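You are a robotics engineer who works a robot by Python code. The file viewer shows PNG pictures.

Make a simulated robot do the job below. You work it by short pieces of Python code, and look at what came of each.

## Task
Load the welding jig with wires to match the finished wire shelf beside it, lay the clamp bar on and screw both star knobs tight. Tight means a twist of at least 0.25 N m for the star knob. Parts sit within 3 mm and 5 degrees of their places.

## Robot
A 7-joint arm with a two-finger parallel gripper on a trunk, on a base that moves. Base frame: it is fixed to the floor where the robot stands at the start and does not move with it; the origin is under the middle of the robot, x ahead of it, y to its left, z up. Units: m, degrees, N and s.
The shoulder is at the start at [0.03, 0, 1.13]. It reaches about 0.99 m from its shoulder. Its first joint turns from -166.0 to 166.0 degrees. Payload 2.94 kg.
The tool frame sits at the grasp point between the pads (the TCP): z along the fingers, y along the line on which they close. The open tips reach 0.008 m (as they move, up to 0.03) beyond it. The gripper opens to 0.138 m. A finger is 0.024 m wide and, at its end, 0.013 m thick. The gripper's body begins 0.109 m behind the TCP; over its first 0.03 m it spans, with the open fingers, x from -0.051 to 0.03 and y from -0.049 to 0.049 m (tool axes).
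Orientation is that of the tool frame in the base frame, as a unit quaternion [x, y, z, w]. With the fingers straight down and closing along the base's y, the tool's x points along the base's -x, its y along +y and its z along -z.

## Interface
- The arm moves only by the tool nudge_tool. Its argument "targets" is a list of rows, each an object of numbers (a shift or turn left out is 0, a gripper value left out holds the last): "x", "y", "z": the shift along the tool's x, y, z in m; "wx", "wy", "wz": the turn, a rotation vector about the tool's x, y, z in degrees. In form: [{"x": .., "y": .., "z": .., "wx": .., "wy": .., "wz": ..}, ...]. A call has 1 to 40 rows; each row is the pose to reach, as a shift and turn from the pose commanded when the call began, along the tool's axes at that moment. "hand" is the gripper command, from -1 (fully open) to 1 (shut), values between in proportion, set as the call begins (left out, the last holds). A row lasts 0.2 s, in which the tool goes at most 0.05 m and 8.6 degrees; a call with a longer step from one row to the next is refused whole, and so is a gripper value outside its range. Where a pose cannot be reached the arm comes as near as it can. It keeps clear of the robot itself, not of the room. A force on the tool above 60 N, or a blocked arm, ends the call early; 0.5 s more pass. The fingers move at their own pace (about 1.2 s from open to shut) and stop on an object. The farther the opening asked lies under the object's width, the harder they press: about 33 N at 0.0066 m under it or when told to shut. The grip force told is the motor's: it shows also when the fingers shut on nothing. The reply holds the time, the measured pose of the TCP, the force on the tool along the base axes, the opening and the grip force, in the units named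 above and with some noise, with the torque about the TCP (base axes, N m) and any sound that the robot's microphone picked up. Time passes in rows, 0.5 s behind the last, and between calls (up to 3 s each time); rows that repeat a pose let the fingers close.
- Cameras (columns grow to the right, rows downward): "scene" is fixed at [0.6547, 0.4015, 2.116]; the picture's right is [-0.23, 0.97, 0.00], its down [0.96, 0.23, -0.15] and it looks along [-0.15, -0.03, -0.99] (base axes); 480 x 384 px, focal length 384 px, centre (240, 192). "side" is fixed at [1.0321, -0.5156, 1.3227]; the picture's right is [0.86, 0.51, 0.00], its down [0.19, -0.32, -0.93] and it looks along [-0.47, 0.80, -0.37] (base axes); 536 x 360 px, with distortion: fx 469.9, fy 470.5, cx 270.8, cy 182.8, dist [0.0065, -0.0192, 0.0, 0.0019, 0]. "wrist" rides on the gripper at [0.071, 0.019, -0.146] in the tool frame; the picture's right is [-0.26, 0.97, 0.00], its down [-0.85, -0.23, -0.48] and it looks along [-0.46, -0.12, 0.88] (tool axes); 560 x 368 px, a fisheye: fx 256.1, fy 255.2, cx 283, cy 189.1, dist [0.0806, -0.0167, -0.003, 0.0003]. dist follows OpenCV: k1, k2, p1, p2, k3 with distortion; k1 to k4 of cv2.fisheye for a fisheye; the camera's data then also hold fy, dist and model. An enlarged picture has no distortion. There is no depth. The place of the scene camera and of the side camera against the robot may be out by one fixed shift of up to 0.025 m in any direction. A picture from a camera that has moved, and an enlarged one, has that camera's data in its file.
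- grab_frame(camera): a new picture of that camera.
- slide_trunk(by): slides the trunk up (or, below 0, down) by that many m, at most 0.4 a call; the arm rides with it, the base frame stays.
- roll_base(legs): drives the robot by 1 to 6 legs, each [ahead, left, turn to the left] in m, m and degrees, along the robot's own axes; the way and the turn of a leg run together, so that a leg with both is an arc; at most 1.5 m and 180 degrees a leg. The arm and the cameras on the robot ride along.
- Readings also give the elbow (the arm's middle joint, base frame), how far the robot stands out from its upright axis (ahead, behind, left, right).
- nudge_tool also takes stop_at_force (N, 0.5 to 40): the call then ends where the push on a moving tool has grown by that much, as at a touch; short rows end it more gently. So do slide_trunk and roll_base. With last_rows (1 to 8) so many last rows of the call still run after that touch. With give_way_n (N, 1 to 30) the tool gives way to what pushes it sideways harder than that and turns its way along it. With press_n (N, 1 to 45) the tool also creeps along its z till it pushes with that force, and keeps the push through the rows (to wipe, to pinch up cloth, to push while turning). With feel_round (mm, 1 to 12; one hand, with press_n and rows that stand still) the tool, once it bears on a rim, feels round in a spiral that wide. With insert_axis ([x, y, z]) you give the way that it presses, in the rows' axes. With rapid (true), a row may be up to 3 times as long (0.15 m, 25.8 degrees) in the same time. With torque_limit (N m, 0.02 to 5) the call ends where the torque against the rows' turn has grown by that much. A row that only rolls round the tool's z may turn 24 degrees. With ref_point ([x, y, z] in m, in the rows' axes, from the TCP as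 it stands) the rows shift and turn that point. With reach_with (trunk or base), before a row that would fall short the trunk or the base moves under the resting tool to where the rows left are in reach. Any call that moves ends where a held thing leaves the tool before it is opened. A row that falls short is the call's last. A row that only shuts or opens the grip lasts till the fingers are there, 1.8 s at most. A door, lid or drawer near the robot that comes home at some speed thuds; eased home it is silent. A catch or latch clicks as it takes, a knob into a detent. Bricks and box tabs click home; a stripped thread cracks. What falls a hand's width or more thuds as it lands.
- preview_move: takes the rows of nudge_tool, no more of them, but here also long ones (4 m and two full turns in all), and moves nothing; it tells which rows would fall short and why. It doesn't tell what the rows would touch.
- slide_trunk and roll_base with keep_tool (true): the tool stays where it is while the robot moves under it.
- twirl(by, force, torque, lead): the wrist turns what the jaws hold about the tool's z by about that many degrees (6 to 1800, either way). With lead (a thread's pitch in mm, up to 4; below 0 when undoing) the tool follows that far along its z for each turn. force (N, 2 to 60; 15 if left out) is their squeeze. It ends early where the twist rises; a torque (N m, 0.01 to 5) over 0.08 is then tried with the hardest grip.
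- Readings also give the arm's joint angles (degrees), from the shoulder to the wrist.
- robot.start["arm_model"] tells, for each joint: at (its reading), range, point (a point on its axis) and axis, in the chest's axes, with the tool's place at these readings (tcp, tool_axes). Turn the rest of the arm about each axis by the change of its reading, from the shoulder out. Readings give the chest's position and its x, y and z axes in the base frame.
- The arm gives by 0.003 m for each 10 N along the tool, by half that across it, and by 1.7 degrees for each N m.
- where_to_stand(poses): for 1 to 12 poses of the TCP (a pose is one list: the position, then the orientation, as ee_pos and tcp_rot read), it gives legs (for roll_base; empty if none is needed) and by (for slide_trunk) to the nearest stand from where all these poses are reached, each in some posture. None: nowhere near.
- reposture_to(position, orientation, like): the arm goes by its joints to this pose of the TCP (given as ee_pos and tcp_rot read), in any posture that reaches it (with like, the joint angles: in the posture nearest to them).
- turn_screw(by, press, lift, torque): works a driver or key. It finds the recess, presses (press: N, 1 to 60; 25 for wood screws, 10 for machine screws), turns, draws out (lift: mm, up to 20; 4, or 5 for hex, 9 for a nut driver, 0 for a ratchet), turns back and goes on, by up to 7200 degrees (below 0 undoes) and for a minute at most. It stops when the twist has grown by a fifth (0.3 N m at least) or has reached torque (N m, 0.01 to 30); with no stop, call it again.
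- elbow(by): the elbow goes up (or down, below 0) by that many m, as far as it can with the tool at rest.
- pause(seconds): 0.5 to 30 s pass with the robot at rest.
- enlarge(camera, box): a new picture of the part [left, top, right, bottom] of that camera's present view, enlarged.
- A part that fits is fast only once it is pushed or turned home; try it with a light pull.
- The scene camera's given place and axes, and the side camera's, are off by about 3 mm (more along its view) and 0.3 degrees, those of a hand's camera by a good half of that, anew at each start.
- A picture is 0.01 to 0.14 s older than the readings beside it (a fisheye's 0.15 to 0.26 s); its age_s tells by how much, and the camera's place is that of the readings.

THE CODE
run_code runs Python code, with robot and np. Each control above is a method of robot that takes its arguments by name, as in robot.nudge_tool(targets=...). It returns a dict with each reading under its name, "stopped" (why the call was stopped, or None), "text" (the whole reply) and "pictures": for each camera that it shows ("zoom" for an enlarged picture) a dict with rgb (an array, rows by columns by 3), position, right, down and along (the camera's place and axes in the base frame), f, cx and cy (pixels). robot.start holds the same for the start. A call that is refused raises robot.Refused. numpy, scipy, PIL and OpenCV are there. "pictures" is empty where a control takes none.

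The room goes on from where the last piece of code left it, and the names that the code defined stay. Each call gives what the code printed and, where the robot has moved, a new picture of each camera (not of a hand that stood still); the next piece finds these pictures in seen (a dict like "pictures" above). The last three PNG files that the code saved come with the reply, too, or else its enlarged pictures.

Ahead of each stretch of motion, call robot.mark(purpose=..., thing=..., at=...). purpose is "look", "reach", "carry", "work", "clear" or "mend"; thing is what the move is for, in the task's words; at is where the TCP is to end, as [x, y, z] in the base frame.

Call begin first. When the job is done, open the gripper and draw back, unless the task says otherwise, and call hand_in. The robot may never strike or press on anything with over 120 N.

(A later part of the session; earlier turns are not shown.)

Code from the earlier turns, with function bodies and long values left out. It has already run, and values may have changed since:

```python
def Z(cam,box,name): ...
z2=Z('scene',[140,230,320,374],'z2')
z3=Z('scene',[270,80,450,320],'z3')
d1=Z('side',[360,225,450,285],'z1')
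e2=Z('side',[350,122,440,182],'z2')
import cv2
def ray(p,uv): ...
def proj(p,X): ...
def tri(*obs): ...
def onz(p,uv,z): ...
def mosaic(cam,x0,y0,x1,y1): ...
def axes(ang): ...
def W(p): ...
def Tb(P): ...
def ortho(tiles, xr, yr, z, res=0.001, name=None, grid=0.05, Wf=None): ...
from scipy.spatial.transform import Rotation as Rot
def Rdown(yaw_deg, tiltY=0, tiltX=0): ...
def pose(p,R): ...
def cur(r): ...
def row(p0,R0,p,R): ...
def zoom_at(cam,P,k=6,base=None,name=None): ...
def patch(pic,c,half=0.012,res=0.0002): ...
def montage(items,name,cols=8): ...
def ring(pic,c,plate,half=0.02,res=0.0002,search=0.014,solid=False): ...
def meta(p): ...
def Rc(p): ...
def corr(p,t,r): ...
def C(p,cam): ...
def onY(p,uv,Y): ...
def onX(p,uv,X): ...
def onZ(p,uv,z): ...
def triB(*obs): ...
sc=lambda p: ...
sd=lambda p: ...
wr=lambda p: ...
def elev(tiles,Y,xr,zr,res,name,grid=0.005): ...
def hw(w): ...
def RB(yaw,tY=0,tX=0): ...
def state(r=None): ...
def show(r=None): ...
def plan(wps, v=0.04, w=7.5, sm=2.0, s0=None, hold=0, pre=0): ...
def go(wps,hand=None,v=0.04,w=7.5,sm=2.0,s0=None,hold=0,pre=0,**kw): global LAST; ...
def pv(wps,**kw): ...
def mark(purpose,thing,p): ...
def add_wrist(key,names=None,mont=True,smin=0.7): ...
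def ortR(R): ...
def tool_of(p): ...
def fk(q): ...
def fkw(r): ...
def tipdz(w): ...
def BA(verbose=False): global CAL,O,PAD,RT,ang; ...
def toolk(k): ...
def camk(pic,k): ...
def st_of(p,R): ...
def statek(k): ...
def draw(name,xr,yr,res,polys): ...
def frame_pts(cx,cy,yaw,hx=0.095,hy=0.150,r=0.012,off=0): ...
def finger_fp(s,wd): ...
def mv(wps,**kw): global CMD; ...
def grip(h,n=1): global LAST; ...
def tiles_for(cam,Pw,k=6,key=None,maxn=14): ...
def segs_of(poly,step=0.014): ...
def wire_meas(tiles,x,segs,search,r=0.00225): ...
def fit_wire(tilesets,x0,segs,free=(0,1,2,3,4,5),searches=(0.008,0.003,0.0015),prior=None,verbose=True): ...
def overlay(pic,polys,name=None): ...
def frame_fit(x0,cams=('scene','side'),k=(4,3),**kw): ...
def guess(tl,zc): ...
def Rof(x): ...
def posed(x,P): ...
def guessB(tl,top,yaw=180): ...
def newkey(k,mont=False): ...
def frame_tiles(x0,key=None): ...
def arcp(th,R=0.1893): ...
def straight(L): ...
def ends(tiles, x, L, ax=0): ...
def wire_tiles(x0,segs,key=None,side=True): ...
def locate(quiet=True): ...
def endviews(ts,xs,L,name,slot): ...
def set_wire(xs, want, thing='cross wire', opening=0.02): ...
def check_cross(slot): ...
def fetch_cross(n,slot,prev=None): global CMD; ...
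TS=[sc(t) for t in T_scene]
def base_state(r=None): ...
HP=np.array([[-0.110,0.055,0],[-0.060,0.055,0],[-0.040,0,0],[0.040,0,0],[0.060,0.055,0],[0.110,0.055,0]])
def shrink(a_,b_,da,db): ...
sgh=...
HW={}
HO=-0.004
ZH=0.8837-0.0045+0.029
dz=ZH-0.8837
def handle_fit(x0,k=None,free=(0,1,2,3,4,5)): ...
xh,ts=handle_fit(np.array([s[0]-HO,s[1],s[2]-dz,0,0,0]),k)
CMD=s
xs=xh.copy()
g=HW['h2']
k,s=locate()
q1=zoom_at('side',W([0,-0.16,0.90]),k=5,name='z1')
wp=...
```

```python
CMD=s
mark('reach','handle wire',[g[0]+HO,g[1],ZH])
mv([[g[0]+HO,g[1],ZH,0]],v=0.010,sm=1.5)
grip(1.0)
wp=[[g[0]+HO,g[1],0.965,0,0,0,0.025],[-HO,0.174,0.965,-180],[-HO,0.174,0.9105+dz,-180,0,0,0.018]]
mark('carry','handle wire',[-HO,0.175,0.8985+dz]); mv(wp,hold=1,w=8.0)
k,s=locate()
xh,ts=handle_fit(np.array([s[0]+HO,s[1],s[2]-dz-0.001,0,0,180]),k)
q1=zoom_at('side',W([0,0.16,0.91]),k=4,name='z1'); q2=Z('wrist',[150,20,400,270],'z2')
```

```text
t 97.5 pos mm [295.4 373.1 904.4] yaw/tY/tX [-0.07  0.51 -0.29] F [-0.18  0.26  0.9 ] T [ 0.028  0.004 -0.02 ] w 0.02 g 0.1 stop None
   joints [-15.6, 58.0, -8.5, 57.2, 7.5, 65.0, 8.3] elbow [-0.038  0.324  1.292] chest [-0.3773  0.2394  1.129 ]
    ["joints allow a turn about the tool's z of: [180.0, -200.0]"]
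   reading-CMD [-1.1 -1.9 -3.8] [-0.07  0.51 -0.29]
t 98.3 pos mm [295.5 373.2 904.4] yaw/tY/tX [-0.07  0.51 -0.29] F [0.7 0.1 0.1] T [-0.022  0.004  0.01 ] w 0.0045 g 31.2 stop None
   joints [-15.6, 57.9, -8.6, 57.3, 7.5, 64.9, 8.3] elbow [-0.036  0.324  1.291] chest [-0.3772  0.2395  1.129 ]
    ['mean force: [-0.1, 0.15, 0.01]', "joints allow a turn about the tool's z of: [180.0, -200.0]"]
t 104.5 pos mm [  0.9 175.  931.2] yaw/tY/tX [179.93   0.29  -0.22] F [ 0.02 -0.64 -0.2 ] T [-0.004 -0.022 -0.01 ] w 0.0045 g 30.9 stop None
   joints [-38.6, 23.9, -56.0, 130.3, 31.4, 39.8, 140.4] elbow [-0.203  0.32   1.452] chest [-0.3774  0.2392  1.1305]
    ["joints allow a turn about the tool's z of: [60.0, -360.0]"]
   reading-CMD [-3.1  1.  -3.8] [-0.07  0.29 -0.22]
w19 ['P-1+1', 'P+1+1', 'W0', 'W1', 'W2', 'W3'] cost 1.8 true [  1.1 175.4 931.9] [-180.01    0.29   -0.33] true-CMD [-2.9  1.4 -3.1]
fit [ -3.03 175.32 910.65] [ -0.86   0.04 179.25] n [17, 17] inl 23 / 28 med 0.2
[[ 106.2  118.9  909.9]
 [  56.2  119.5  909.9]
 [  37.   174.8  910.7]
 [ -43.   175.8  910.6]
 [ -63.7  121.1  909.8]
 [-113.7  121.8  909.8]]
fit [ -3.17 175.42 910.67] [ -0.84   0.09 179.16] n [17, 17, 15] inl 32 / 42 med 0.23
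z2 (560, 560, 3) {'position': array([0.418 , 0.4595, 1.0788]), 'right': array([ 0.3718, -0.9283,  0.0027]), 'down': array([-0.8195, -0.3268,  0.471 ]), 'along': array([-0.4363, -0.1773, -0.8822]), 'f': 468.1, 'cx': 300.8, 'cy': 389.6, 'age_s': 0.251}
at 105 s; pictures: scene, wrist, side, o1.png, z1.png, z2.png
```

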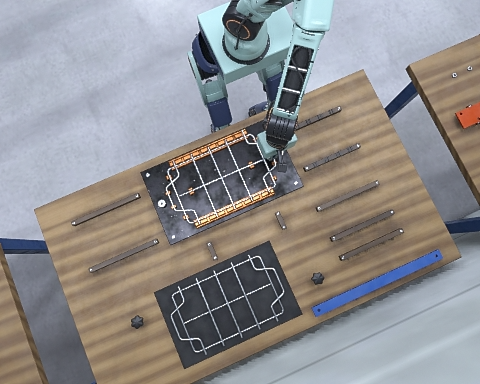

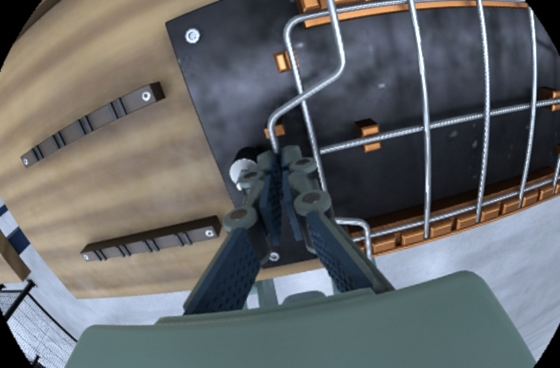

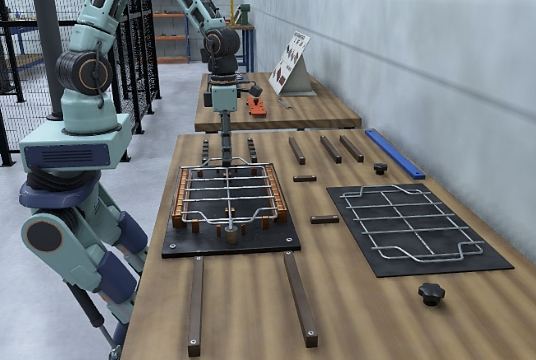

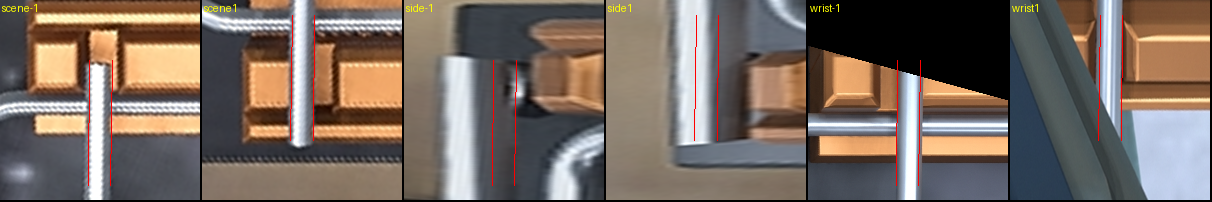

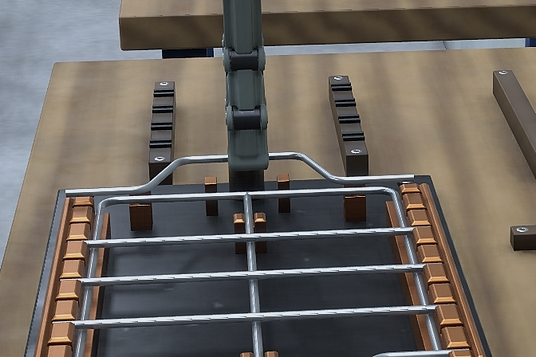

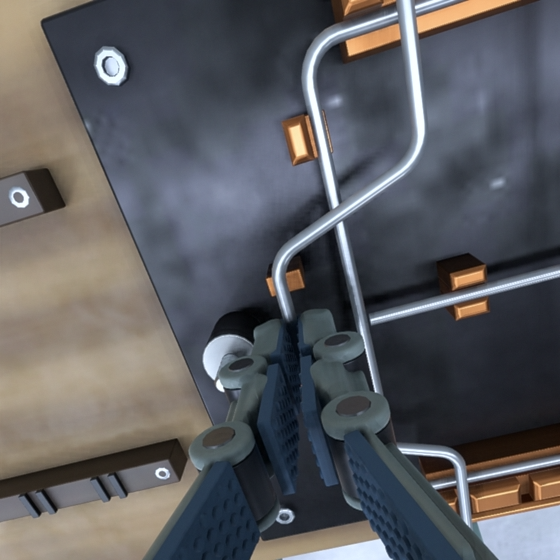

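```python
CMD=s.copy(); xs=np.array([-0.0037,0.1752,0.9108,0,0,179.14])
dyaw=180-xs[5]; Rz=Rot.from_euler('z',dyaw,degrees=True).as_matrix()
tg=np.r_[np.array([0,0.175,0.8990])+Rz@(CMD[:3]-xs[:3]),CMD[3]+dyaw,CMD[4]-0.7,CMD[5]]
tg[0]+=0.021*np.radians(0.7)
mark('carry','handle wire',tg)
mv([[tg[0],tg[1],CMD[2]-0.002,*tg[3:],0.003],[*tg,0.004]],sm=1.2)
mark('clear','handle wire',tg); grip(hw(0.0085))
xh2,ts=handle_fit(np.array([0,0.175,0.8985,0,0,180]),free=(0,1,5))
q1=zoom_at('side',W([0,0.16,0.90]),k=5,name='z1'); _=overlay(sd(q1),[(posed([0,0.175,0.8985,0,0,180],HP),(255,0,0))],'z1'); q2=Z('wrist',[150,0,420,270],'z2')
```

```text
t 106.2 pos mm [  5.8 175.2 919.1] yaw/tY/tX [-179.24   -0.51   -0.44] F [-0.  -0.5  2.7] T [-0.012  0.034  0.05 ] w 0.0045 g 30.6 stop None
   joints [-36.0, 26.7, -53.4, 129.2, 33.5, 39.6, 138.2] elbow [-0.186  0.325  1.443] chest [-0.3776  0.2393  1.1305]
    ["joints allow a turn about the tool's z of: [60.0, -360.0]"]
   reading-CMD [ 0.8 -0.1 -1. ] [-0.09 -0.1  -0.1 ]
t 106.9 pos mm [  6.3 173.5 918.8] yaw/tY/tX [-179.24   -0.51   -0.44] F [ 0.8 -0.1 -0.1] T [-0.008  0.006  0.01 ] w 0.008 g 0.1 stop None
   joints [-35.8, 26.7, -53.2, 129.3, 33.7, 39.4, 138.0] elbow [-0.186  0.322  1.44 ] chest [-0.3773  0.2392  1.1304]
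    ['mean force: [-0.1, -0.01, 0.71]', "joints allow a turn about the tool's z of: [60.0, -360.0]"]
fit [  1.07 174.1  898.5 ] [  0.     0.   179.98] n [17, 17] inl 22 / 27 med 0.15
[[ 111.1  119.1  898.5]
 [  61.1  119.1  898.5]
 [  41.1  174.1  898.5]
 [ -38.9  174.1  898.5]
 [ -58.9  119.1  898.5]
 [-108.9  119.1  898.5]]
z2 (560, 560, 3) {'position': array([0.4244, 0.4634, 1.0636]), 'right': array([ 0.3822, -0.924 ,  0.0085]), 'down': array([-0.8121, -0.3315,  0.4802]), 'along': array([-0.441 , -0.1904, -0.8772]), 'f': 410.6, 'cx': 274.8, 'cy': 404.8, 'age_s': 0.23}
at 107 s; pictures: scene, wrist, side, o1.png, z1.png, z2.png
```

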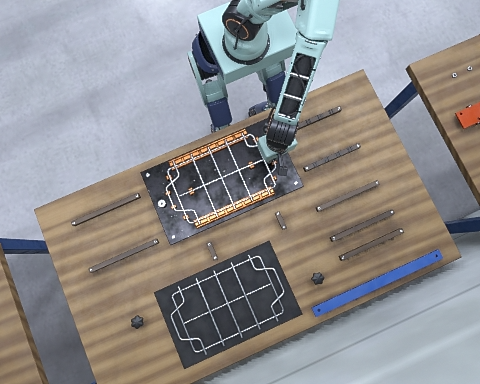

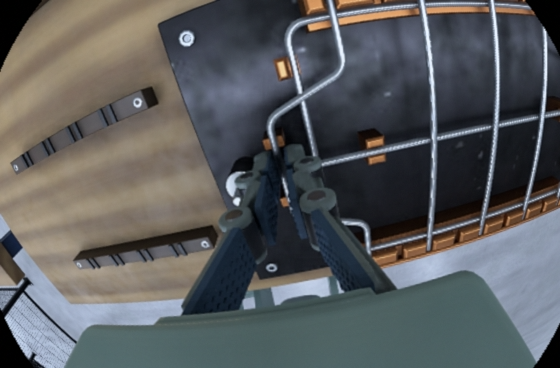

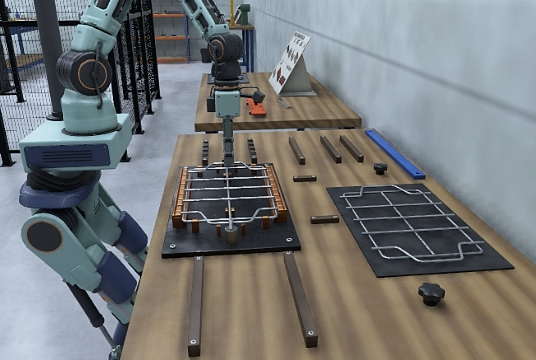

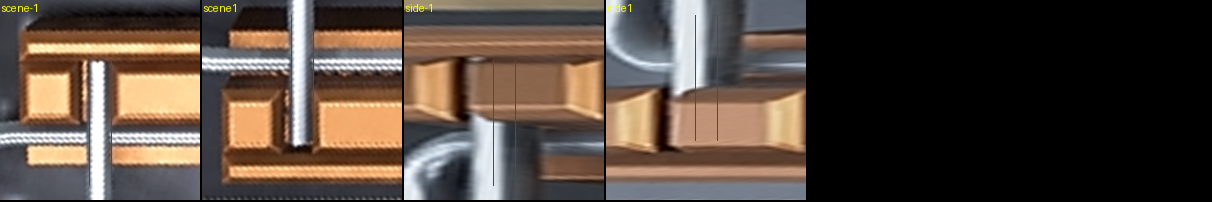

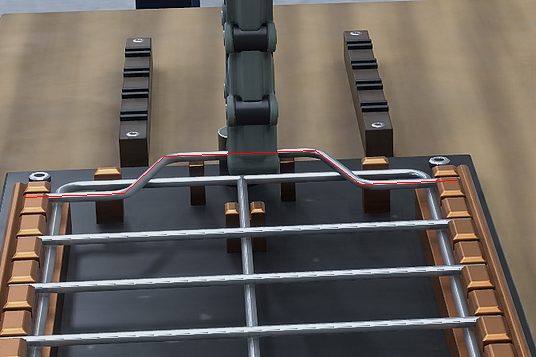

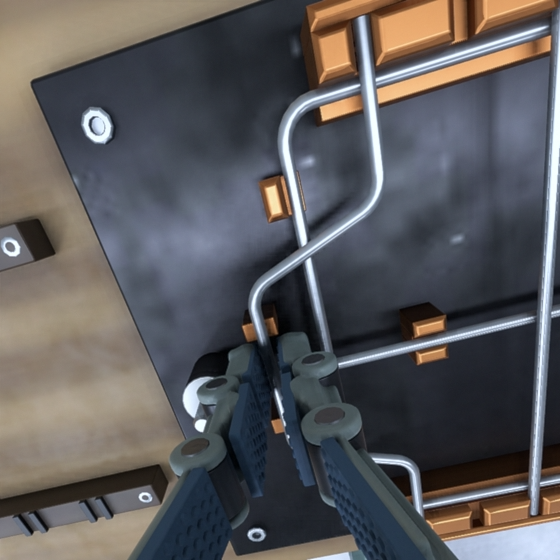

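```python
k,s=locate()
q2=Z('wrist',[245,120,315,190],'z2')
q1=Z('side',[10,100,190,330],'z1')
# bar edges from the scene tiles
im=ortho(TS,(0.47,0.53),(0.07,0.56),0.8732,0.0002).astype(float); blue=im[...,2]-im[...,0]
for Y in(0.13,0.315,0.50):
    j=int((0.56-Y)/0.0002); pr=blue[:,j-20:j+20].mean(1); lum=im[:,j-20:j+20,2].mean(1)
    i0=np.argmax(pr>60); print(Y,'far edge',0.53-i0*0.0002,'near edge (top face)',0.53-0.0002*(i0+100+np.argmin(np.diff(lum[i0+100:i0+175]))))
def hole(tiles,c_,r=0.0048):
    im=ortho(tiles,(c_[0]-0.009,c_[0]+0.009-1e-9),(c_[1]-0.009,c_[1]+0.009-1e-9),c_[2],0.0001).astype(float)
    m=(im[...,2]<np.median(im[...,2])*0.6).astype(np.uint8); n_,lab,stt,cen=cv2.connectedComponentsWithStats(m); i=1+np.argmax(stt[1:,4])
    return np.array([c_[0]+0.009-cen[i][1]*0.0001,c_[1]+0.009-cen[i][0]*0.0001,c_[2]]),2*np.sqrt(stt[i,4]/np.pi)*0.1
print(hole(TS,[0.4995,0.110,0.8732]),hole(TS,[0.5002,0.520,0.8732]))
```

```text
w20 ['P-1+1', 'P+1+1', 'W0', 'W1', 'W2', 'W3'] cost 2.3 true [  5.3 173.9 918.2] [-179.26   -0.38   -0.55] true-CMD [ 0.3 -1.4 -1.9]
z2 (560, 560, 3) {'position': array([0.4244, 0.4634, 1.0636]), 'right': array([ 0.3822, -0.924 ,  0.0085]), 'down': array([-0.8121, -0.3315,  0.4802]), 'along': array([-0.441 , -0.1904, -0.8772]), 'f': 1992.9, 'cx': 304.1, 'cy': 553.1, 'age_s': 0.23}
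z1 (357, 536, 3) {'position': array([ 1.0321, -0.5156,  1.3227]), 'right': array([0.8591, 0.5118, 0.    ]), 'down': array([ 0.1913, -0.3211, -0.9275]), 'along': array([-0.4747,  0.7969, -0.3737]), 'f': 729.1, 'cx': 429.0, 'cy': 128.5, 'age_s': 0.122}
0.13 far edge 0.5148 near edge (top face) 0.4852
0.315 far edge 0.5152 near edge (top face) 0.48540000000000005
0.5 far edge 0.5154000000000001 near edge (top face) 0.4858
(array([0.4998, 0.1103, 0.8732]), np.float64(9.456194436809687)) (array([0.5005, 0.5204, 0.8732]), np.float64(9.415037817473813))
at 107 s; pictures: z2.png, z1.png
```

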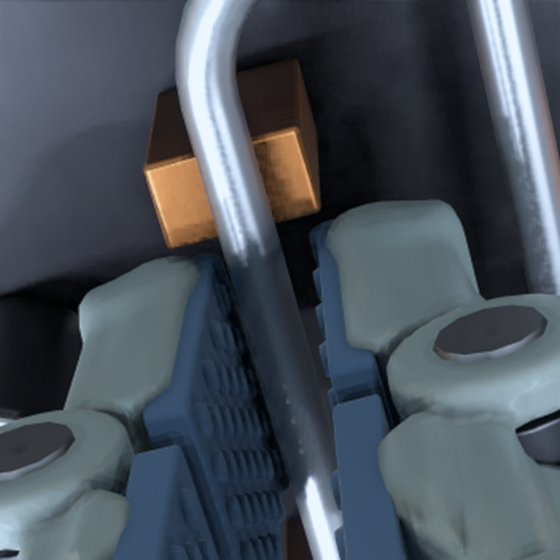

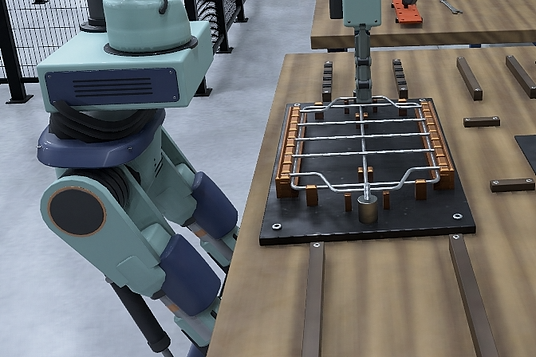

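```python
CMD=s.copy()
mark('clear','handle wire',[CMD[0],CMD[1],0.958])
mv([[CMD[0],CMD[1]+0.0005,0.958,CMD[3],CMD[4],CMD[5]]],v=0.018,sm=1.5)
wp=[[0.28,0.315,0.965,-90,4,0]]
mark('reach','clamp bar',[0.49,0.315,0.90]); mv(wp,hand=hw(0.05))
b0=base_state(); print(b0)
LAST=robot.roll_base(legs=[[float(-0.279-b0[0]),0.0,0.0]]); show(); b1=base_state(); print(b1,LAST['stands out'])
CMD[0]+=b1[0]-b0[0]; CMD[1]+=b1[1]-b0[1]
k,s=locate()
q1=Z('side',[10,100,190,330],'z1'); q2=Z('scene',[170,0,330,150],'z2'); q3=zoom_at('scene',W([0,0,0.9]),k=2.6,name='z3')
```

```text
t 108.1 pos mm [  7.2 173.4 957.2] yaw/tY/tX [-179.24   -0.4    -0.47] F [ 0.48 -0.36  0.4 ] T [ 0.008 -0.006 -0.01 ] w 0.008 g 0.1 stop None
   joints [-42.0, 21.9, -59.8, 127.5, 26.6, 44.5, 144.1] elbow [-0.217  0.319  1.458] chest [-0.3773  0.2392  1.1305]
    ["joints allow a turn about the tool's z of: [60.0, -340.0]"]
   reading-CMD [ 1.9 -1.  -0.8] [ 0.02 -0.02  0.08]
t 111.1 pos mm [281.8 312.4 965.5] yaw/tY/tX [-90.19   3.79   0.09] F [ 0.04 -0.28  0.1 ] T [ 0.006  0.008 -0.02 ] w 0.0497 g 0.0 stop None
   joints [-21.4, 48.9, -27.2, 68.9, 22.5, 63.4, 84.0] elbow [-0.074  0.332  1.343] chest [-0.3774  0.2394  1.1305]
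    ["joints allow a turn about the tool's z of: [100.0, -290.0]"]
   reading-CMD [ 1.8 -2.6  0.5] [-0.19 -0.21  0.09]
[-0.3769  0.2429  0.5477]
t 112.5 pos mm [377.2 312.7 966.7] yaw/tY/tX [-90.19   4.05   0.09] F [-0.06 -0.08  0.1 ] T [ 0.03 -0.01  0.  ] w 0.0497 g 0.1 stop None
   joints [-21.4, 48.8, -27.2, 69.2, 22.6, 63.1, 84.1] elbow [0.026 0.335 1.346] chest [-0.2815  0.2413  1.1306]
[-0.2811  0.2436  0.4477] [0.705, 0.283, 0.283, 0.283]
w21 ['P+1+1', 'W1', 'H1', 'H2', 'H4', 'H5'] cost 0.8 true [377.2 314.7 967.2] [-90.04   4.02   0.21] true-CMD [ 1.4 -1.1  2.2]
z1 (357, 536, 3) {'position': array([ 1.0321, -0.5156,  1.3227]), 'right': array([0.8591, 0.5118, 0.    ]), 'down': array([ 0.1913, -0.3211, -0.9275]), 'along': array([-0.4747,  0.7969, -0.3737]), 'f': 729.1, 'cx': 429.0, 'cy': 128.5, 'age_s': 0.064}
z2 (384, 480, 3) {'position': array([0.6547, 0.4015, 2.116 ]), 'right': array([-0.23  ,  0.9732,  0.    ]), 'down': array([ 0.962 ,  0.2274, -0.1509]), 'along': array([-0.1469, -0.0347, -0.9885]), 'f': 984.3, 'cx': 214.4, 'cy': 491.5, 'age_s': 0.101}
at 112 s; pictures: scene, wrist, side, z1.png, z2.png, z3.png
```

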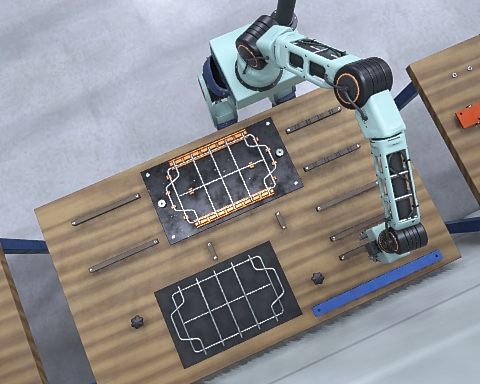

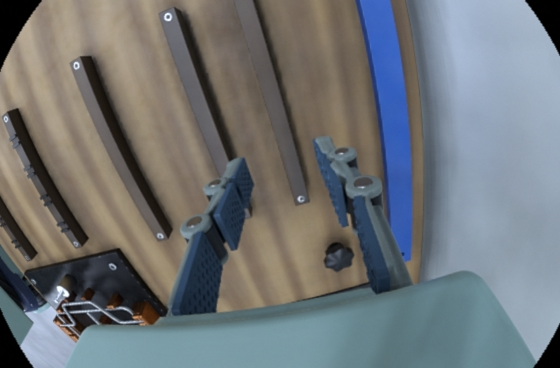

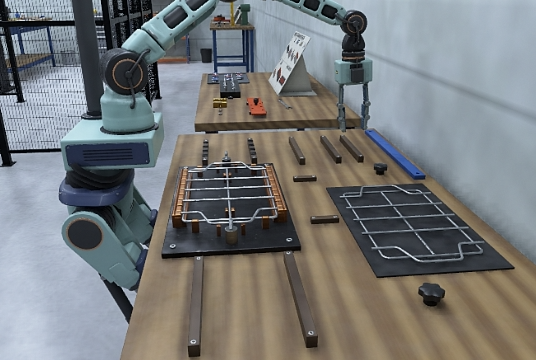

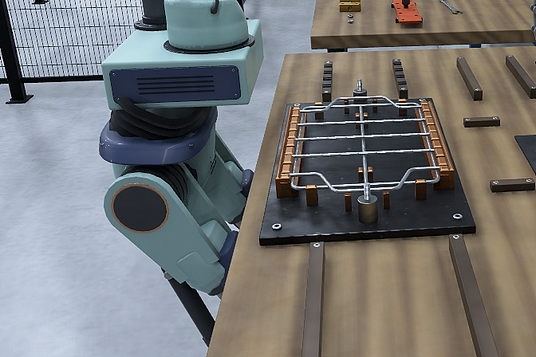

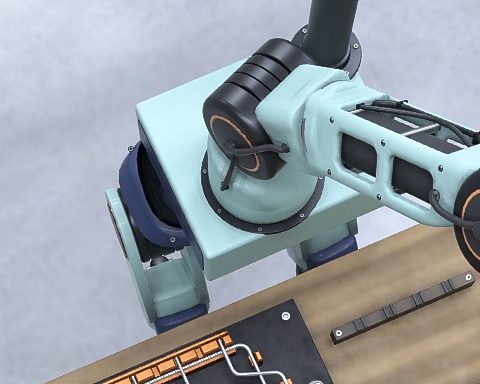

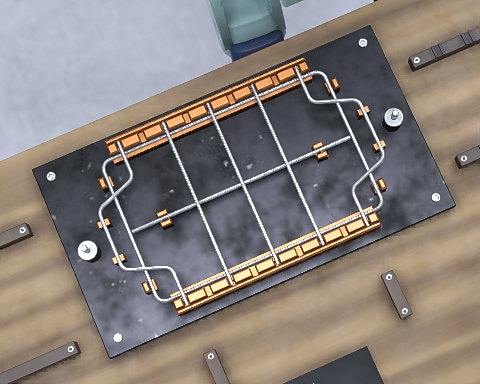

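```python
CMD=s.copy()
def barpose(th,Xg,ztip,Y=0.3153): 
    t=np.radians(th); return [Xg-0.0285*np.sin(t),Y,ztip+0.0285*np.cos(t),-90,th,0]
for th in(5,6,7,8,9,10):
    for Xg in(0.492,0.5):
        q=barpose(th,Xg,0.867); q2_=list(q); q2_[2]+=0.03; q2_[0]-=0.004
        rows,_=plan([q2_,q],s0=CMD.copy()); print(th,Xg,robot.preview_move(targets=rows)['text'][:110])
print('table z',triB((sc(z2),(37,167)),(sd(d1),(103,309))),triB((sc(z3),(218,378)),(sd(e2),(385,343))))
```

```text
5 0.492 would fall short: row 5, 6 (row 5: the arm is stretched; short by 0.019 m and 0.0 degrees; no clear posture re
5 0.5 would fall short: row 4, 5, 6 (row 4: the arm is stretched; short by 0.006 m and 0.0 degrees; no clear posture
6 0.492 would fall short: row 5, 6 (row 5: the arm is stretched; short by 0.006 m and 0.0 degrees; no clear posture re
6 0.5 would fall short: row 5, 6 (row 5: the arm is stretched; short by 0.027 m and 0.0 degrees; no clear posture re
7 0.492 every row is in reach
7 0.5 would fall short: row 5, 6 (row 5: the arm is stretched; short by 0.01 m and 0.0 degrees; no clear posture rea
8 0.492 every row is in reach
8 0.5 every row is in reach
9 0.492 every row is in reach
9 0.5 every row is in reach
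10 0.492 every row is in reach
10 0.5 every row is in reach
table z (array([ 243.8186, -339.0787,  863.1299]), [0.1, 0.1]) (array([503.3597, 100.8049, 858.9542]), [12.9, 12.9])
at 112 s; pictures: scene, wrist, side
```

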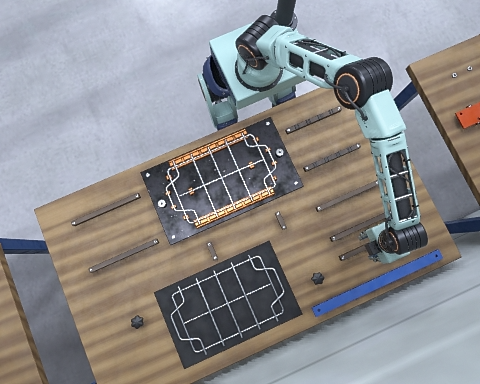

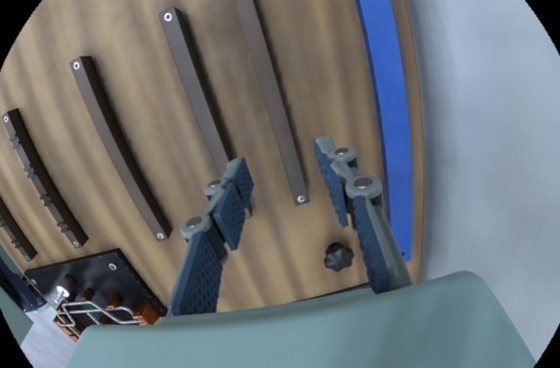

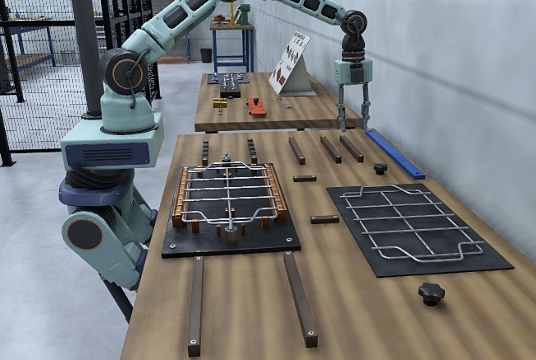

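```python
TH=8; zt=np.array([np.sin(np.radians(TH)),0,-np.cos(np.radians(TH))])
qb=np.array(barpose(TH,0.494,0.8652)); print(qb)
pre=qb.copy(); pre[:3]-=zt*0.016
up=qb.copy(); up[:3]-=zt*0.05
mark('reach','clamp bar',qb); mv([list(up),[*pre,0.015]],v=0.035,hold=1)
k,s=locate()
q2=Z('wrist',[190,90,380,280],'z2'); q1=zoom_at('side',W([0.5,0.315,0.88]),name='z1')
xr,yr=(0.45,0.55),(0.27,0.37)
_=ortho(camk(q2,k),xr,yr,0.8732,0.000125,'o1',0.01); draw('o1',xr,yr,0.000125,[(q,(0,255,0)) for q in finger_fp(s,0.05)])
```

```text
[  0.49     0.3153   0.8934 -90.       8.       0.    ]
t 114.6 pos mm [487.6 313.3 907.3] yaw/tY/tX [-90.18   7.8    0.03] F [0.42 0.06 0.5 ] T [-0.028 -0.004  0.   ] w 0.0497 g 0.1 stop None
   joints [-10.8, 74.9, -25.1, 25.1, 24.2, 74.5, 90.9] elbow [0.099 0.295 1.195] chest [-0.281   0.2413  1.1306]
    ["joints allow a turn about the tool's z of: [80.0, -270.0]"]
   reading-CMD [-0.2 -2.  -2. ] [-0.18 -0.2   0.03]
w22 ['H0', 'H3'] cost 0.9 true [487.7 313.7 909.1] [-90.09   7.72  -0.02] true-CMD [-0.1 -1.6 -0.2]
z2 (560, 560, 3) {'position': array([0.6132, 0.8923, 1.0566]), 'right': array([0.922 , 0.3648, 0.129 ]), 'down': array([ 0.2758, -0.8535,  0.4421]), 'along': array([ 0.2714, -0.3721, -0.8876]), 'f': 697.2, 'cx': 273.5, 'cy': 292.8, 'age_s': 0.251}
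at 115 s; pictures: scene, wrist, side, z2.png, z1.png, o1.png
```

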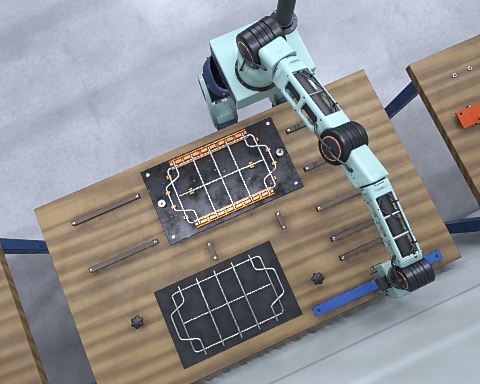

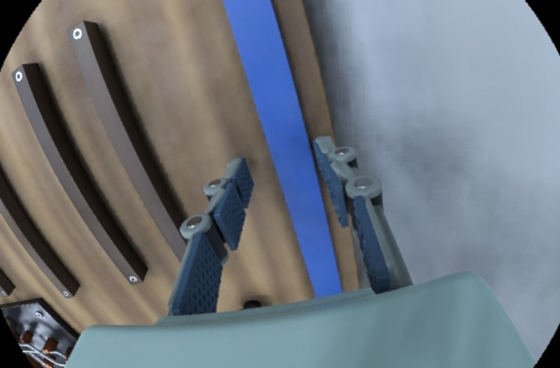

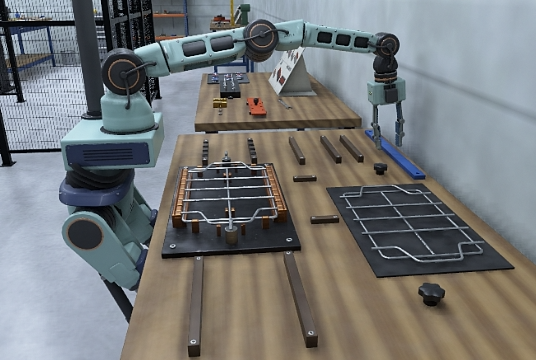

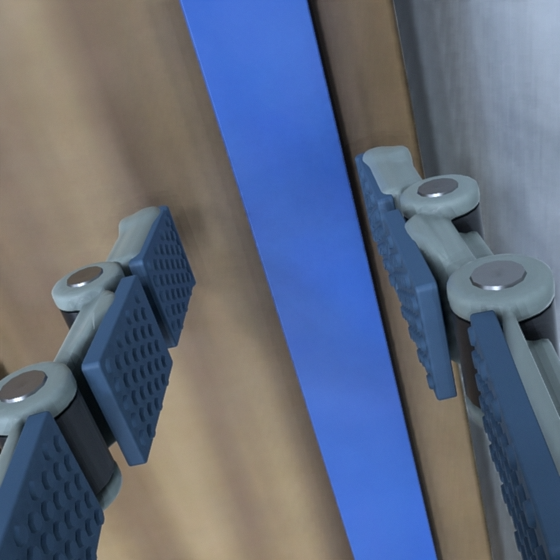

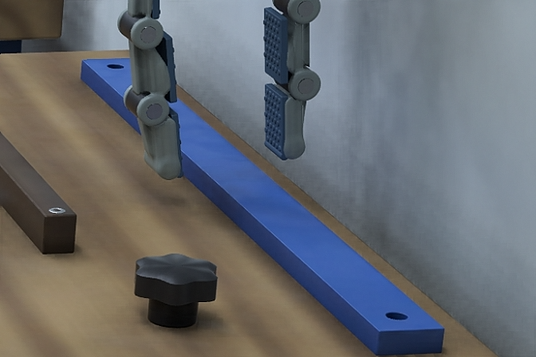

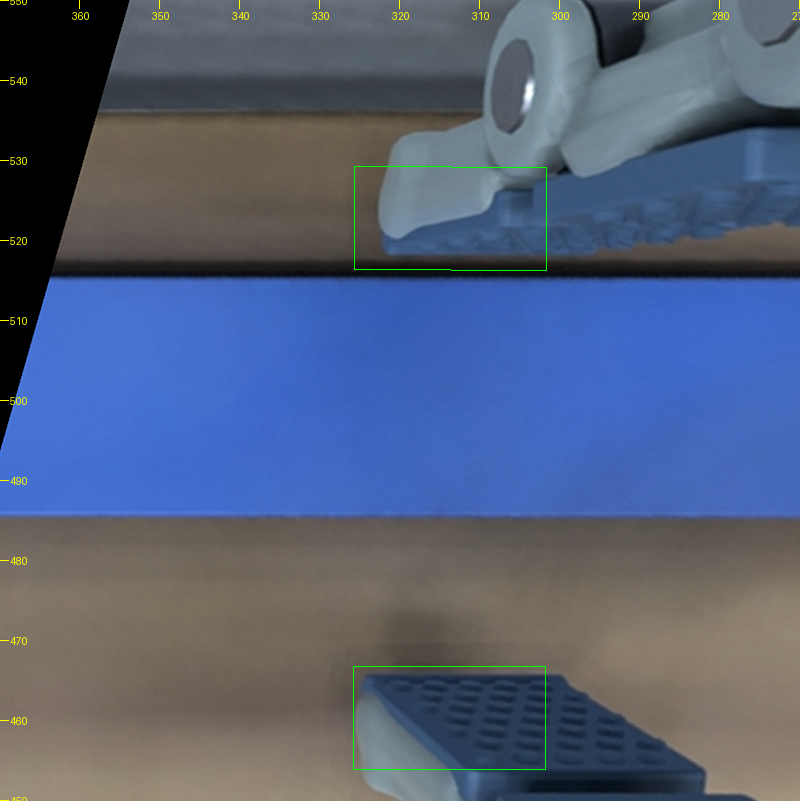

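```python
CMD=s.copy(); tg=qb.copy(); tg[0]+=0.001; tg[4]=7.8
mid=tg.copy(); mid[:3]-=zt*0.003
deep=tg.copy(); deep[:3]+=zt*0.003
mark('reach','clamp bar',tg)
mv([[*mid,0.005],[*deep,0.0015]],sm=1.0,stop_at_force=3.0)
k,s=locate(); q1=zoom_at('side',W([0.5,0.315,0.88]),name='z1'); q2=Z('wrist',[190,90,380,280],'z2')
```

```text
t 116.6 pos mm [491.2 317.3 894. ] yaw/tY/tX [-90.18   7.8    0.03] F [0.3 0.4 0.6] T [-0.036  0.002  0.   ] w 0.0497 g 0.0 stop stopped in row 7: the force on the tool changed by as much as was asked; the commanded pose now lies on the row's line, as far along as the tool got
   joints [-10.3, 77.5, -24.9, 21.9, 24.2, 74.8, 91.8] elbow [0.105 0.294 1.179] chest [-0.2812  0.2413  1.1305]
    ["joints allow a turn about the tool's z of: [80.0, -270.0]", "stopped in row 7: the force on the tool changed by as much as was asked; the commanded pose now lies on the row's line, as far along as the tool got"]
STOPPED; CMD must be re-estimated
   reading-CMD [-0.2  2.   3.5] [-0.18 -0.    0.03]
w23 ['H0'] cost 0.1 true [490.8 316.5 894.2] [-90.11   7.62  -0.07] true-CMD [-0.7  1.2  3.7]
z2 (560, 560, 3) {'position': array([0.6127, 0.8972, 1.0412]), 'right': array([0.9225, 0.3641, 0.1278]), 'down': array([ 0.2755, -0.8534,  0.4425]), 'along': array([ 0.2703, -0.373 , -0.8876]), 'f': 697.2, 'cx': 273.5, 'cy': 292.8, 'age_s': 0.228}
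at 117 s; pictures: scene, wrist, side, z1.png, z2.png
```

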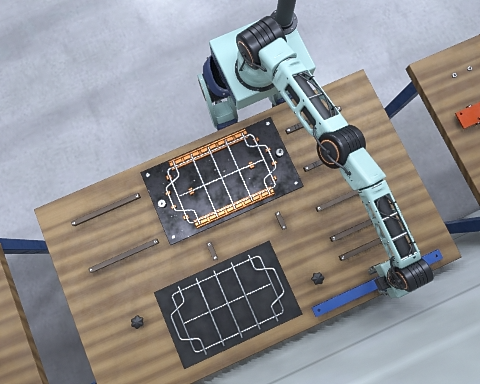

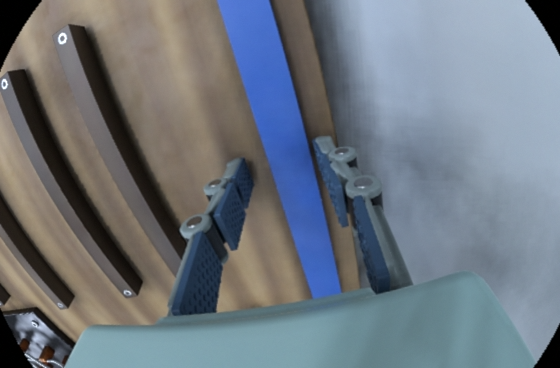

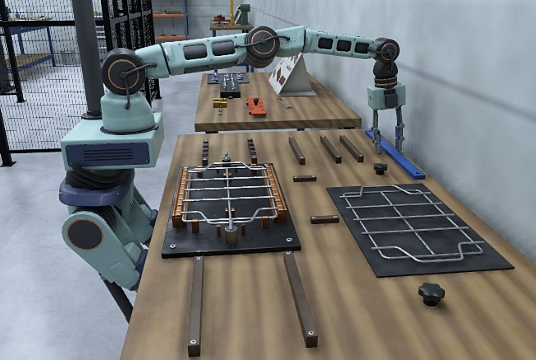

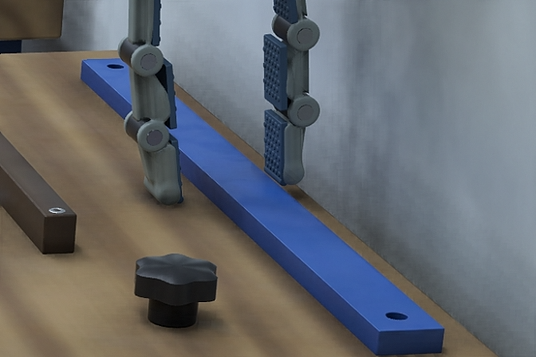

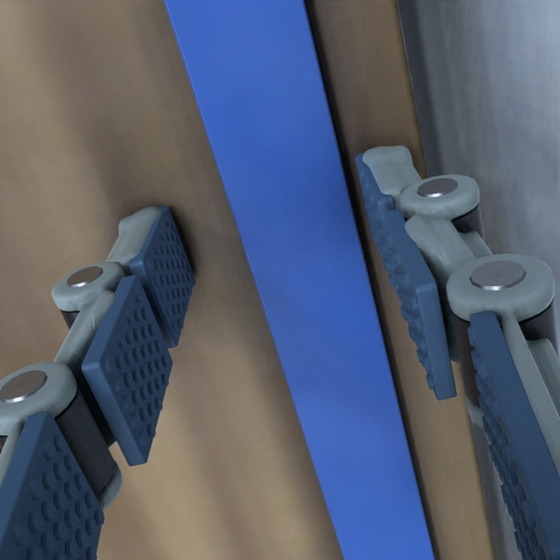

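```python
CMD=s.copy()
grip(1.0)
q2=Z('wrist',[190,90,380,280],'z2')
tg=CMD.copy(); tg[2]+=0.012; tg[0]-=0.003
mark('carry','clamp bar',tg)
mv([list(tg)],v=0.006,sm=1.0,hold=3)
q1=zoom_at('side',W([0.495,0.315,0.88]),k=5,name='z1'); q3=Z('wrist',[190,90,380,280],'z3')
```

```text
t 117.3 pos mm [491.2 315.6 894. ] yaw/tY/tX [-90.18   7.95  -0.03] F [0.4 0.2 2.8] T [-0.046 -0.078  0.   ] w 0.0307 g 33.0 stop None
   joints [-10.3, 77.4, -24.9, 22.2, 24.2, 74.7, 91.7] elbow [0.103 0.291 1.178] chest [-0.2812  0.2413  1.1306]
    ['mean force: [0.7, 0.76, 1.34]', "joints allow a turn about the tool's z of: [80.0, -270.0]"]
z2 (560, 560, 3) {'position': array([0.6126, 0.8971, 1.0417]), 'right': array([0.922 , 0.365 , 0.1291]), 'down': array([ 0.276 , -0.8534,  0.4421]), 'along': array([ 0.2716, -0.372 , -0.8876]), 'f': 697.2, 'cx': 273.5, 'cy': 292.8, 'age_s': 0.248}
t 118.9 pos mm [486.6 315.6 906.1] yaw/tY/tX [-90.18   7.95  -0.03] F [-1.18 -0.24 -0.2 ] T [-0.012 -0.016  0.01 ] w 0.0 g 10.9 stop None
   joints [-11.3, 74.4, -24.9, 26.7, 24.0, 73.5, 90.9] elbow [0.097 0.297 1.198] chest [-0.2812  0.2413  1.1306]
    ['mean force: [-0.03, -0.11, 0.01]', "joints allow a turn about the tool's z of: [80.0, -270.0]"]
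   reading-CMD [-1.2 -0.9 -0.1] [-0.08  0.33  0.05]
z3 (560, 560, 3) {'position': array([0.6106, 0.8941, 1.0533]), 'right': array([0.9218, 0.3645, 0.132 ]), 'down': array([ 0.2748, -0.8545,  0.4407]), 'along': array([ 0.2734, -0.37  , -0.8879]), 'f': 697.2, 'cx': 273.5, 'cy': 292.8, 'age_s': 0.223}
at 119 s; pictures: scene, wrist, side, z2.png, z1.png, z3.png
```

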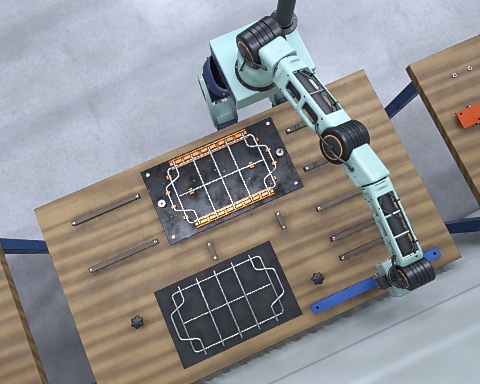

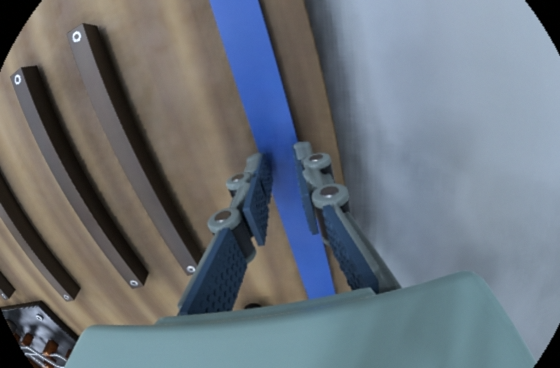

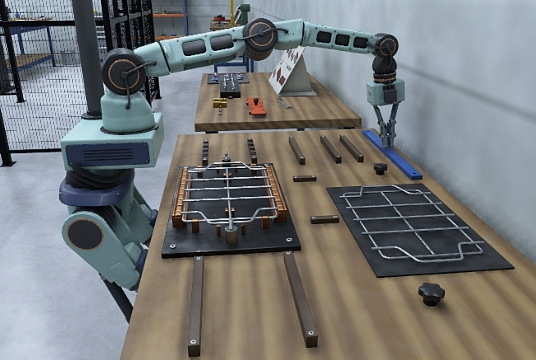

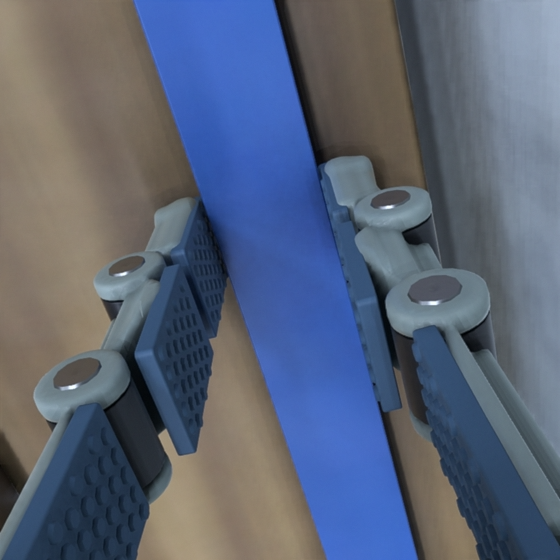

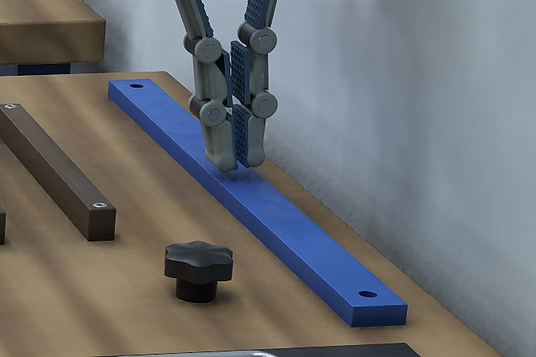

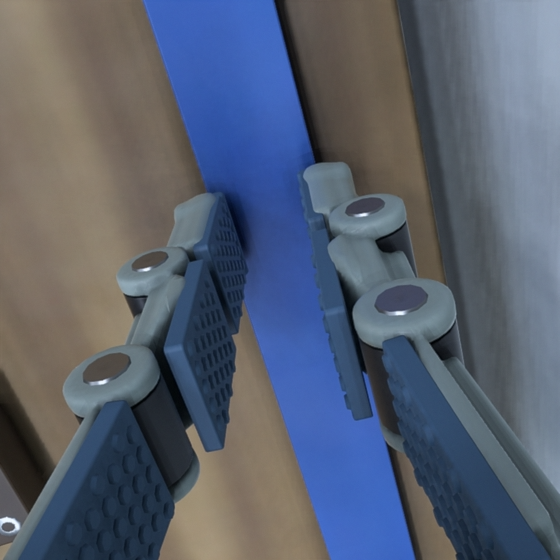

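```python
def bar_holes(g1_,g2_,z):
    out=[]
    for c_ in(g1_,g2_):
        c_=np.array([c_[0],c_[1],z]); t=[sc(zoom_at('scene',W(c_)))]
        p,d=hole(t,c_); p,d=hole(t,p); out.append(p); print('hole',np.round(p*1000,2),round(d,2))
    v=out[1]-out[0]; return (out[0]+out[1])/2,np.degrees(np.arctan2(-v[0],v[1]))
bc,byaw=bar_holes([0.494,0.110],[0.494,0.520],0.8732); print(bc,byaw)
k,s=locate()
t=sc(zoom_at('scene',W([0.412,0.148,0.88]))); t2=sd(zoom_at('side',W([0.412,0.148,0.875])))
_=ortho(t,(0.38,0.51),(0.085,0.19),0.885,0.0002,'o1',0.01)
_=elev(t2,0.148,(0.37,0.46),(0.85,0.90),0.000125,'o2')
```

```text
hole [491.44 109.48 873.2 ] 9.43
hole [491.79 519.49 873.2 ] 9.46
[0.4916 0.3145 0.8732] -0.049441516928030865
w24 ['H0', 'H1', 'H3'] cost 0.6 true [487.2 316.5 906.3] [-90.06   7.87   0.01] true-CMD [-0.6  0.   0.2]
at 119 s; pictures: o1.png, o2.png
```

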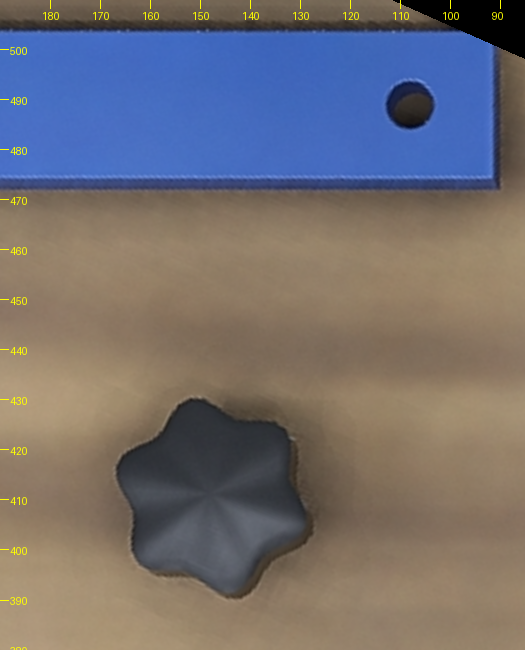

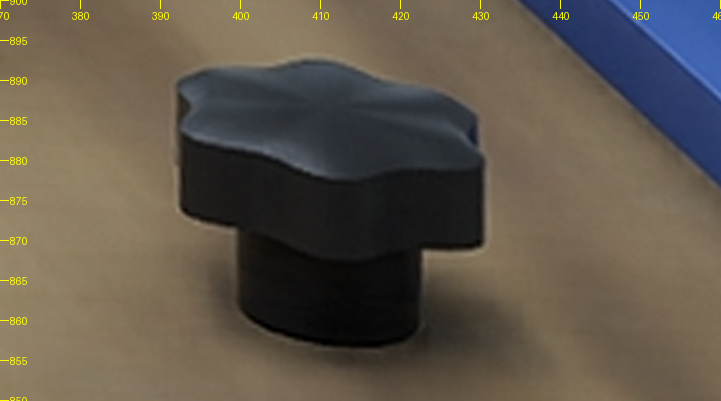

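```python
CMD=s.copy()
def bp(th,Xg,dz=0.0,Y=0.3147,w=0.042):
    t=np.radians(th); return [Xg-0.0292*np.sin(t),Y,0.8620+0.0293*np.cos(t)+(w/2+0.013)*np.sin(t)+dz,-90,th,0]
wp=[bp(7,0.4885,0.011)+[0.004],bp(7,0.4895)+[0.005],bp(0,0.453,0.0005)+[0.007]]
pv(wp,s0=CMD.copy(),sm=1.0,pre=2)
mark('mend','clamp bar',wp[-1])
mv(wp,hand=hw(0.042),sm=1.0,pre=2)
k,s=locate()
bc,byaw=bar_holes([0.459,0.1095],[0.459,0.5195],0.8732); print(bc,byaw)
q1=zoom_at('side',W([0.46,0.315,0.88]),k=6,name='z1'); q3=Z('wrist',[190,90,380,280],'z3')
```

```text
11 rows: every row is in reach
t 122.0 pos mm [454.  315.4 891.3] yaw/tY/tX [-90.13   0.56   0.15] F [ 1.16 -0.12  0.8 ] T [-0.016 -0.038 -0.01 ] w 0.0417 g 0.8 stop None
   joints [-10.6, 76.0, -24.1, 25.2, 23.7, 80.4, 91.0] elbow [0.103 0.295 1.189] chest [-0.2812  0.2413  1.1306]
    ["joints allow a turn about the tool's z of: [80.0, -270.0]"]
   reading-CMD [ 1.   0.7 -0.5] [-0.13  0.56  0.15]
w25 ['H3', 'H5'] cost 0.4 true [455.2 315.4 891.3] [-90.03   0.61   0.09] true-CMD [ 2.2  0.7 -0.5]
hole [465.16 109.54 873.2 ] 9.48
hole [455.87 519.43 873.2 ] 9.48
[0.4605 0.3145 0.8732] 1.2988941299739019
z3 (560, 560, 3) {'position': array([0.6005, 0.8851, 1.0374]), 'right': array([0.9285, 0.3711, 0.0091]), 'down': array([ 0.323 , -0.8198,  0.4729]), 'along': array([ 0.1829, -0.4362, -0.8811]), 'f': 697.2, 'cx': 273.5, 'cy': 292.8, 'age_s': 0.238}
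at 122 s; pictures: scene, wrist, side, z1.png, z3.png
```

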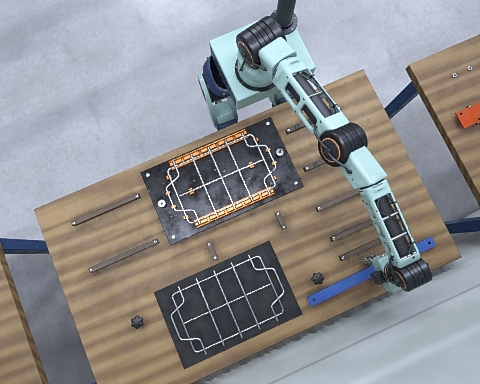

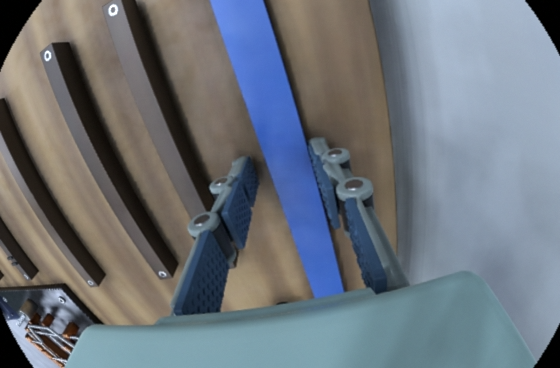

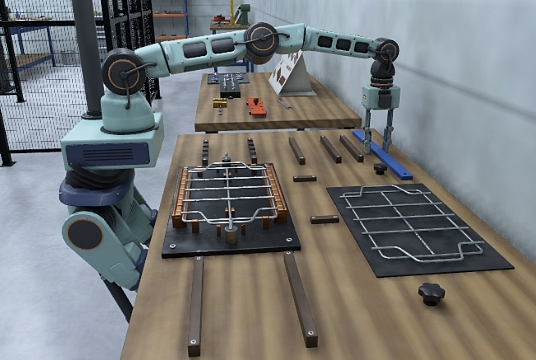

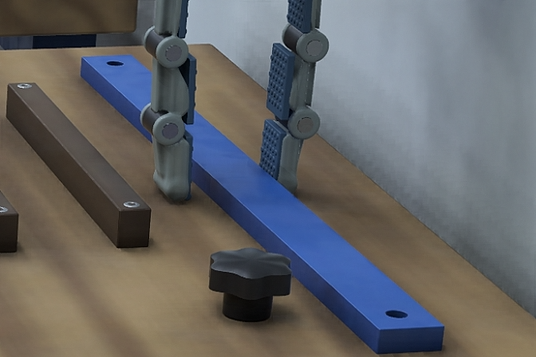

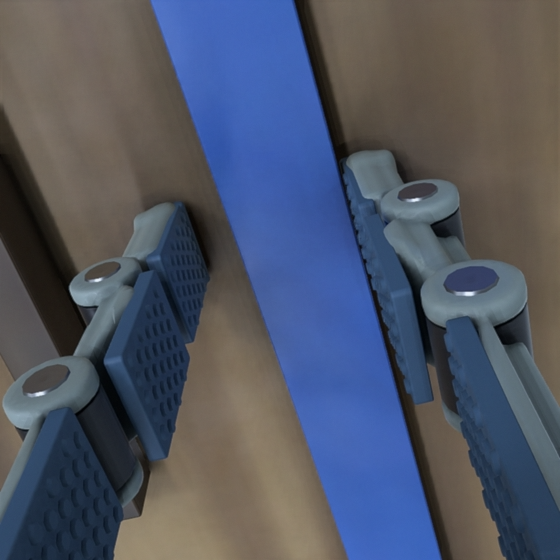

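```python
CMD=s.copy()
mark('mend','clamp bar',CMD); grip(1.0)
tg=CMD.copy(); tg[2]+=0.04; tg[0]-=0.002
pv([list(tg)],s0=CMD.copy(),v=0.01)
mark('carry','clamp bar',tg)
mv([list(tg)],v=0.01,sm=1.5,hold=3)
k,s=locate()
q1=zoom_at('side',W([0.455,0.315,0.90]),k=5,name='z1'); q3=Z('wrist',[190,90,380,280],'z3')
```

```text
t 122.8 pos mm [453.7 315.4 891.2] yaw/tY/tX [-90.03   0.26   0.26] F [0.84 0.12 0.5 ] T [ 0.018 -0.026  0.07 ] w 0.0299 g 32.9 stop None
   joints [-10.2, 76.7, -24.0, 23.5, 23.8, 81.5, 91.2] elbow [0.102 0.294 1.184] chest [-0.281   0.2413  1.1306]
    ['mean force: [1.01, 0.91, 0.92]', "joints allow a turn about the tool's z of: [80.0, -270.0]"]
7 rows: every row is in reach
t 124.7 pos mm [454.3 315.5 930.9] yaw/tY/tX [-90.03   0.31   0.15] F [-0.58  0.56 -4.6 ] T [0.002 0.036 0.   ] w 0.0299 g 32.4 stop None
   joints [-9.7, 74.7, -24.0, 20.8, 23.3, 85.9, 91.9] elbow [0.099 0.29  1.195] chest [-0.2814  0.2398  1.1305]
    ['mean force: [-0.19, -0.08, -4.13]', "joints allow a turn about the tool's z of: [80.0, -270.0]"]
   reading-CMD [ 1.1  0.1 -0.4] [-0.   -0.3   0.06]
w26 ['H0', 'H2', 'H3', 'H5'] cost 1.0 true [453.7 314.7 931. ] [-89.97   0.34   0.17] true-CMD [ 0.5 -0.7 -0.3]
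z3 (560, 560, 3) {'position': array([0.6005, 0.8848, 1.0772]), 'right': array([0.9285, 0.3715, 0.0053]), 'down': array([ 0.3251, -0.819 ,  0.4727]), 'along': array([ 0.1799, -0.4371, -0.8813]), 'f': 697.2, 'cx': 273.5, 'cy': 292.8, 'age_s': 0.252}
at 125 s; pictures: scene, wrist, side, z1.png, z3.png
```

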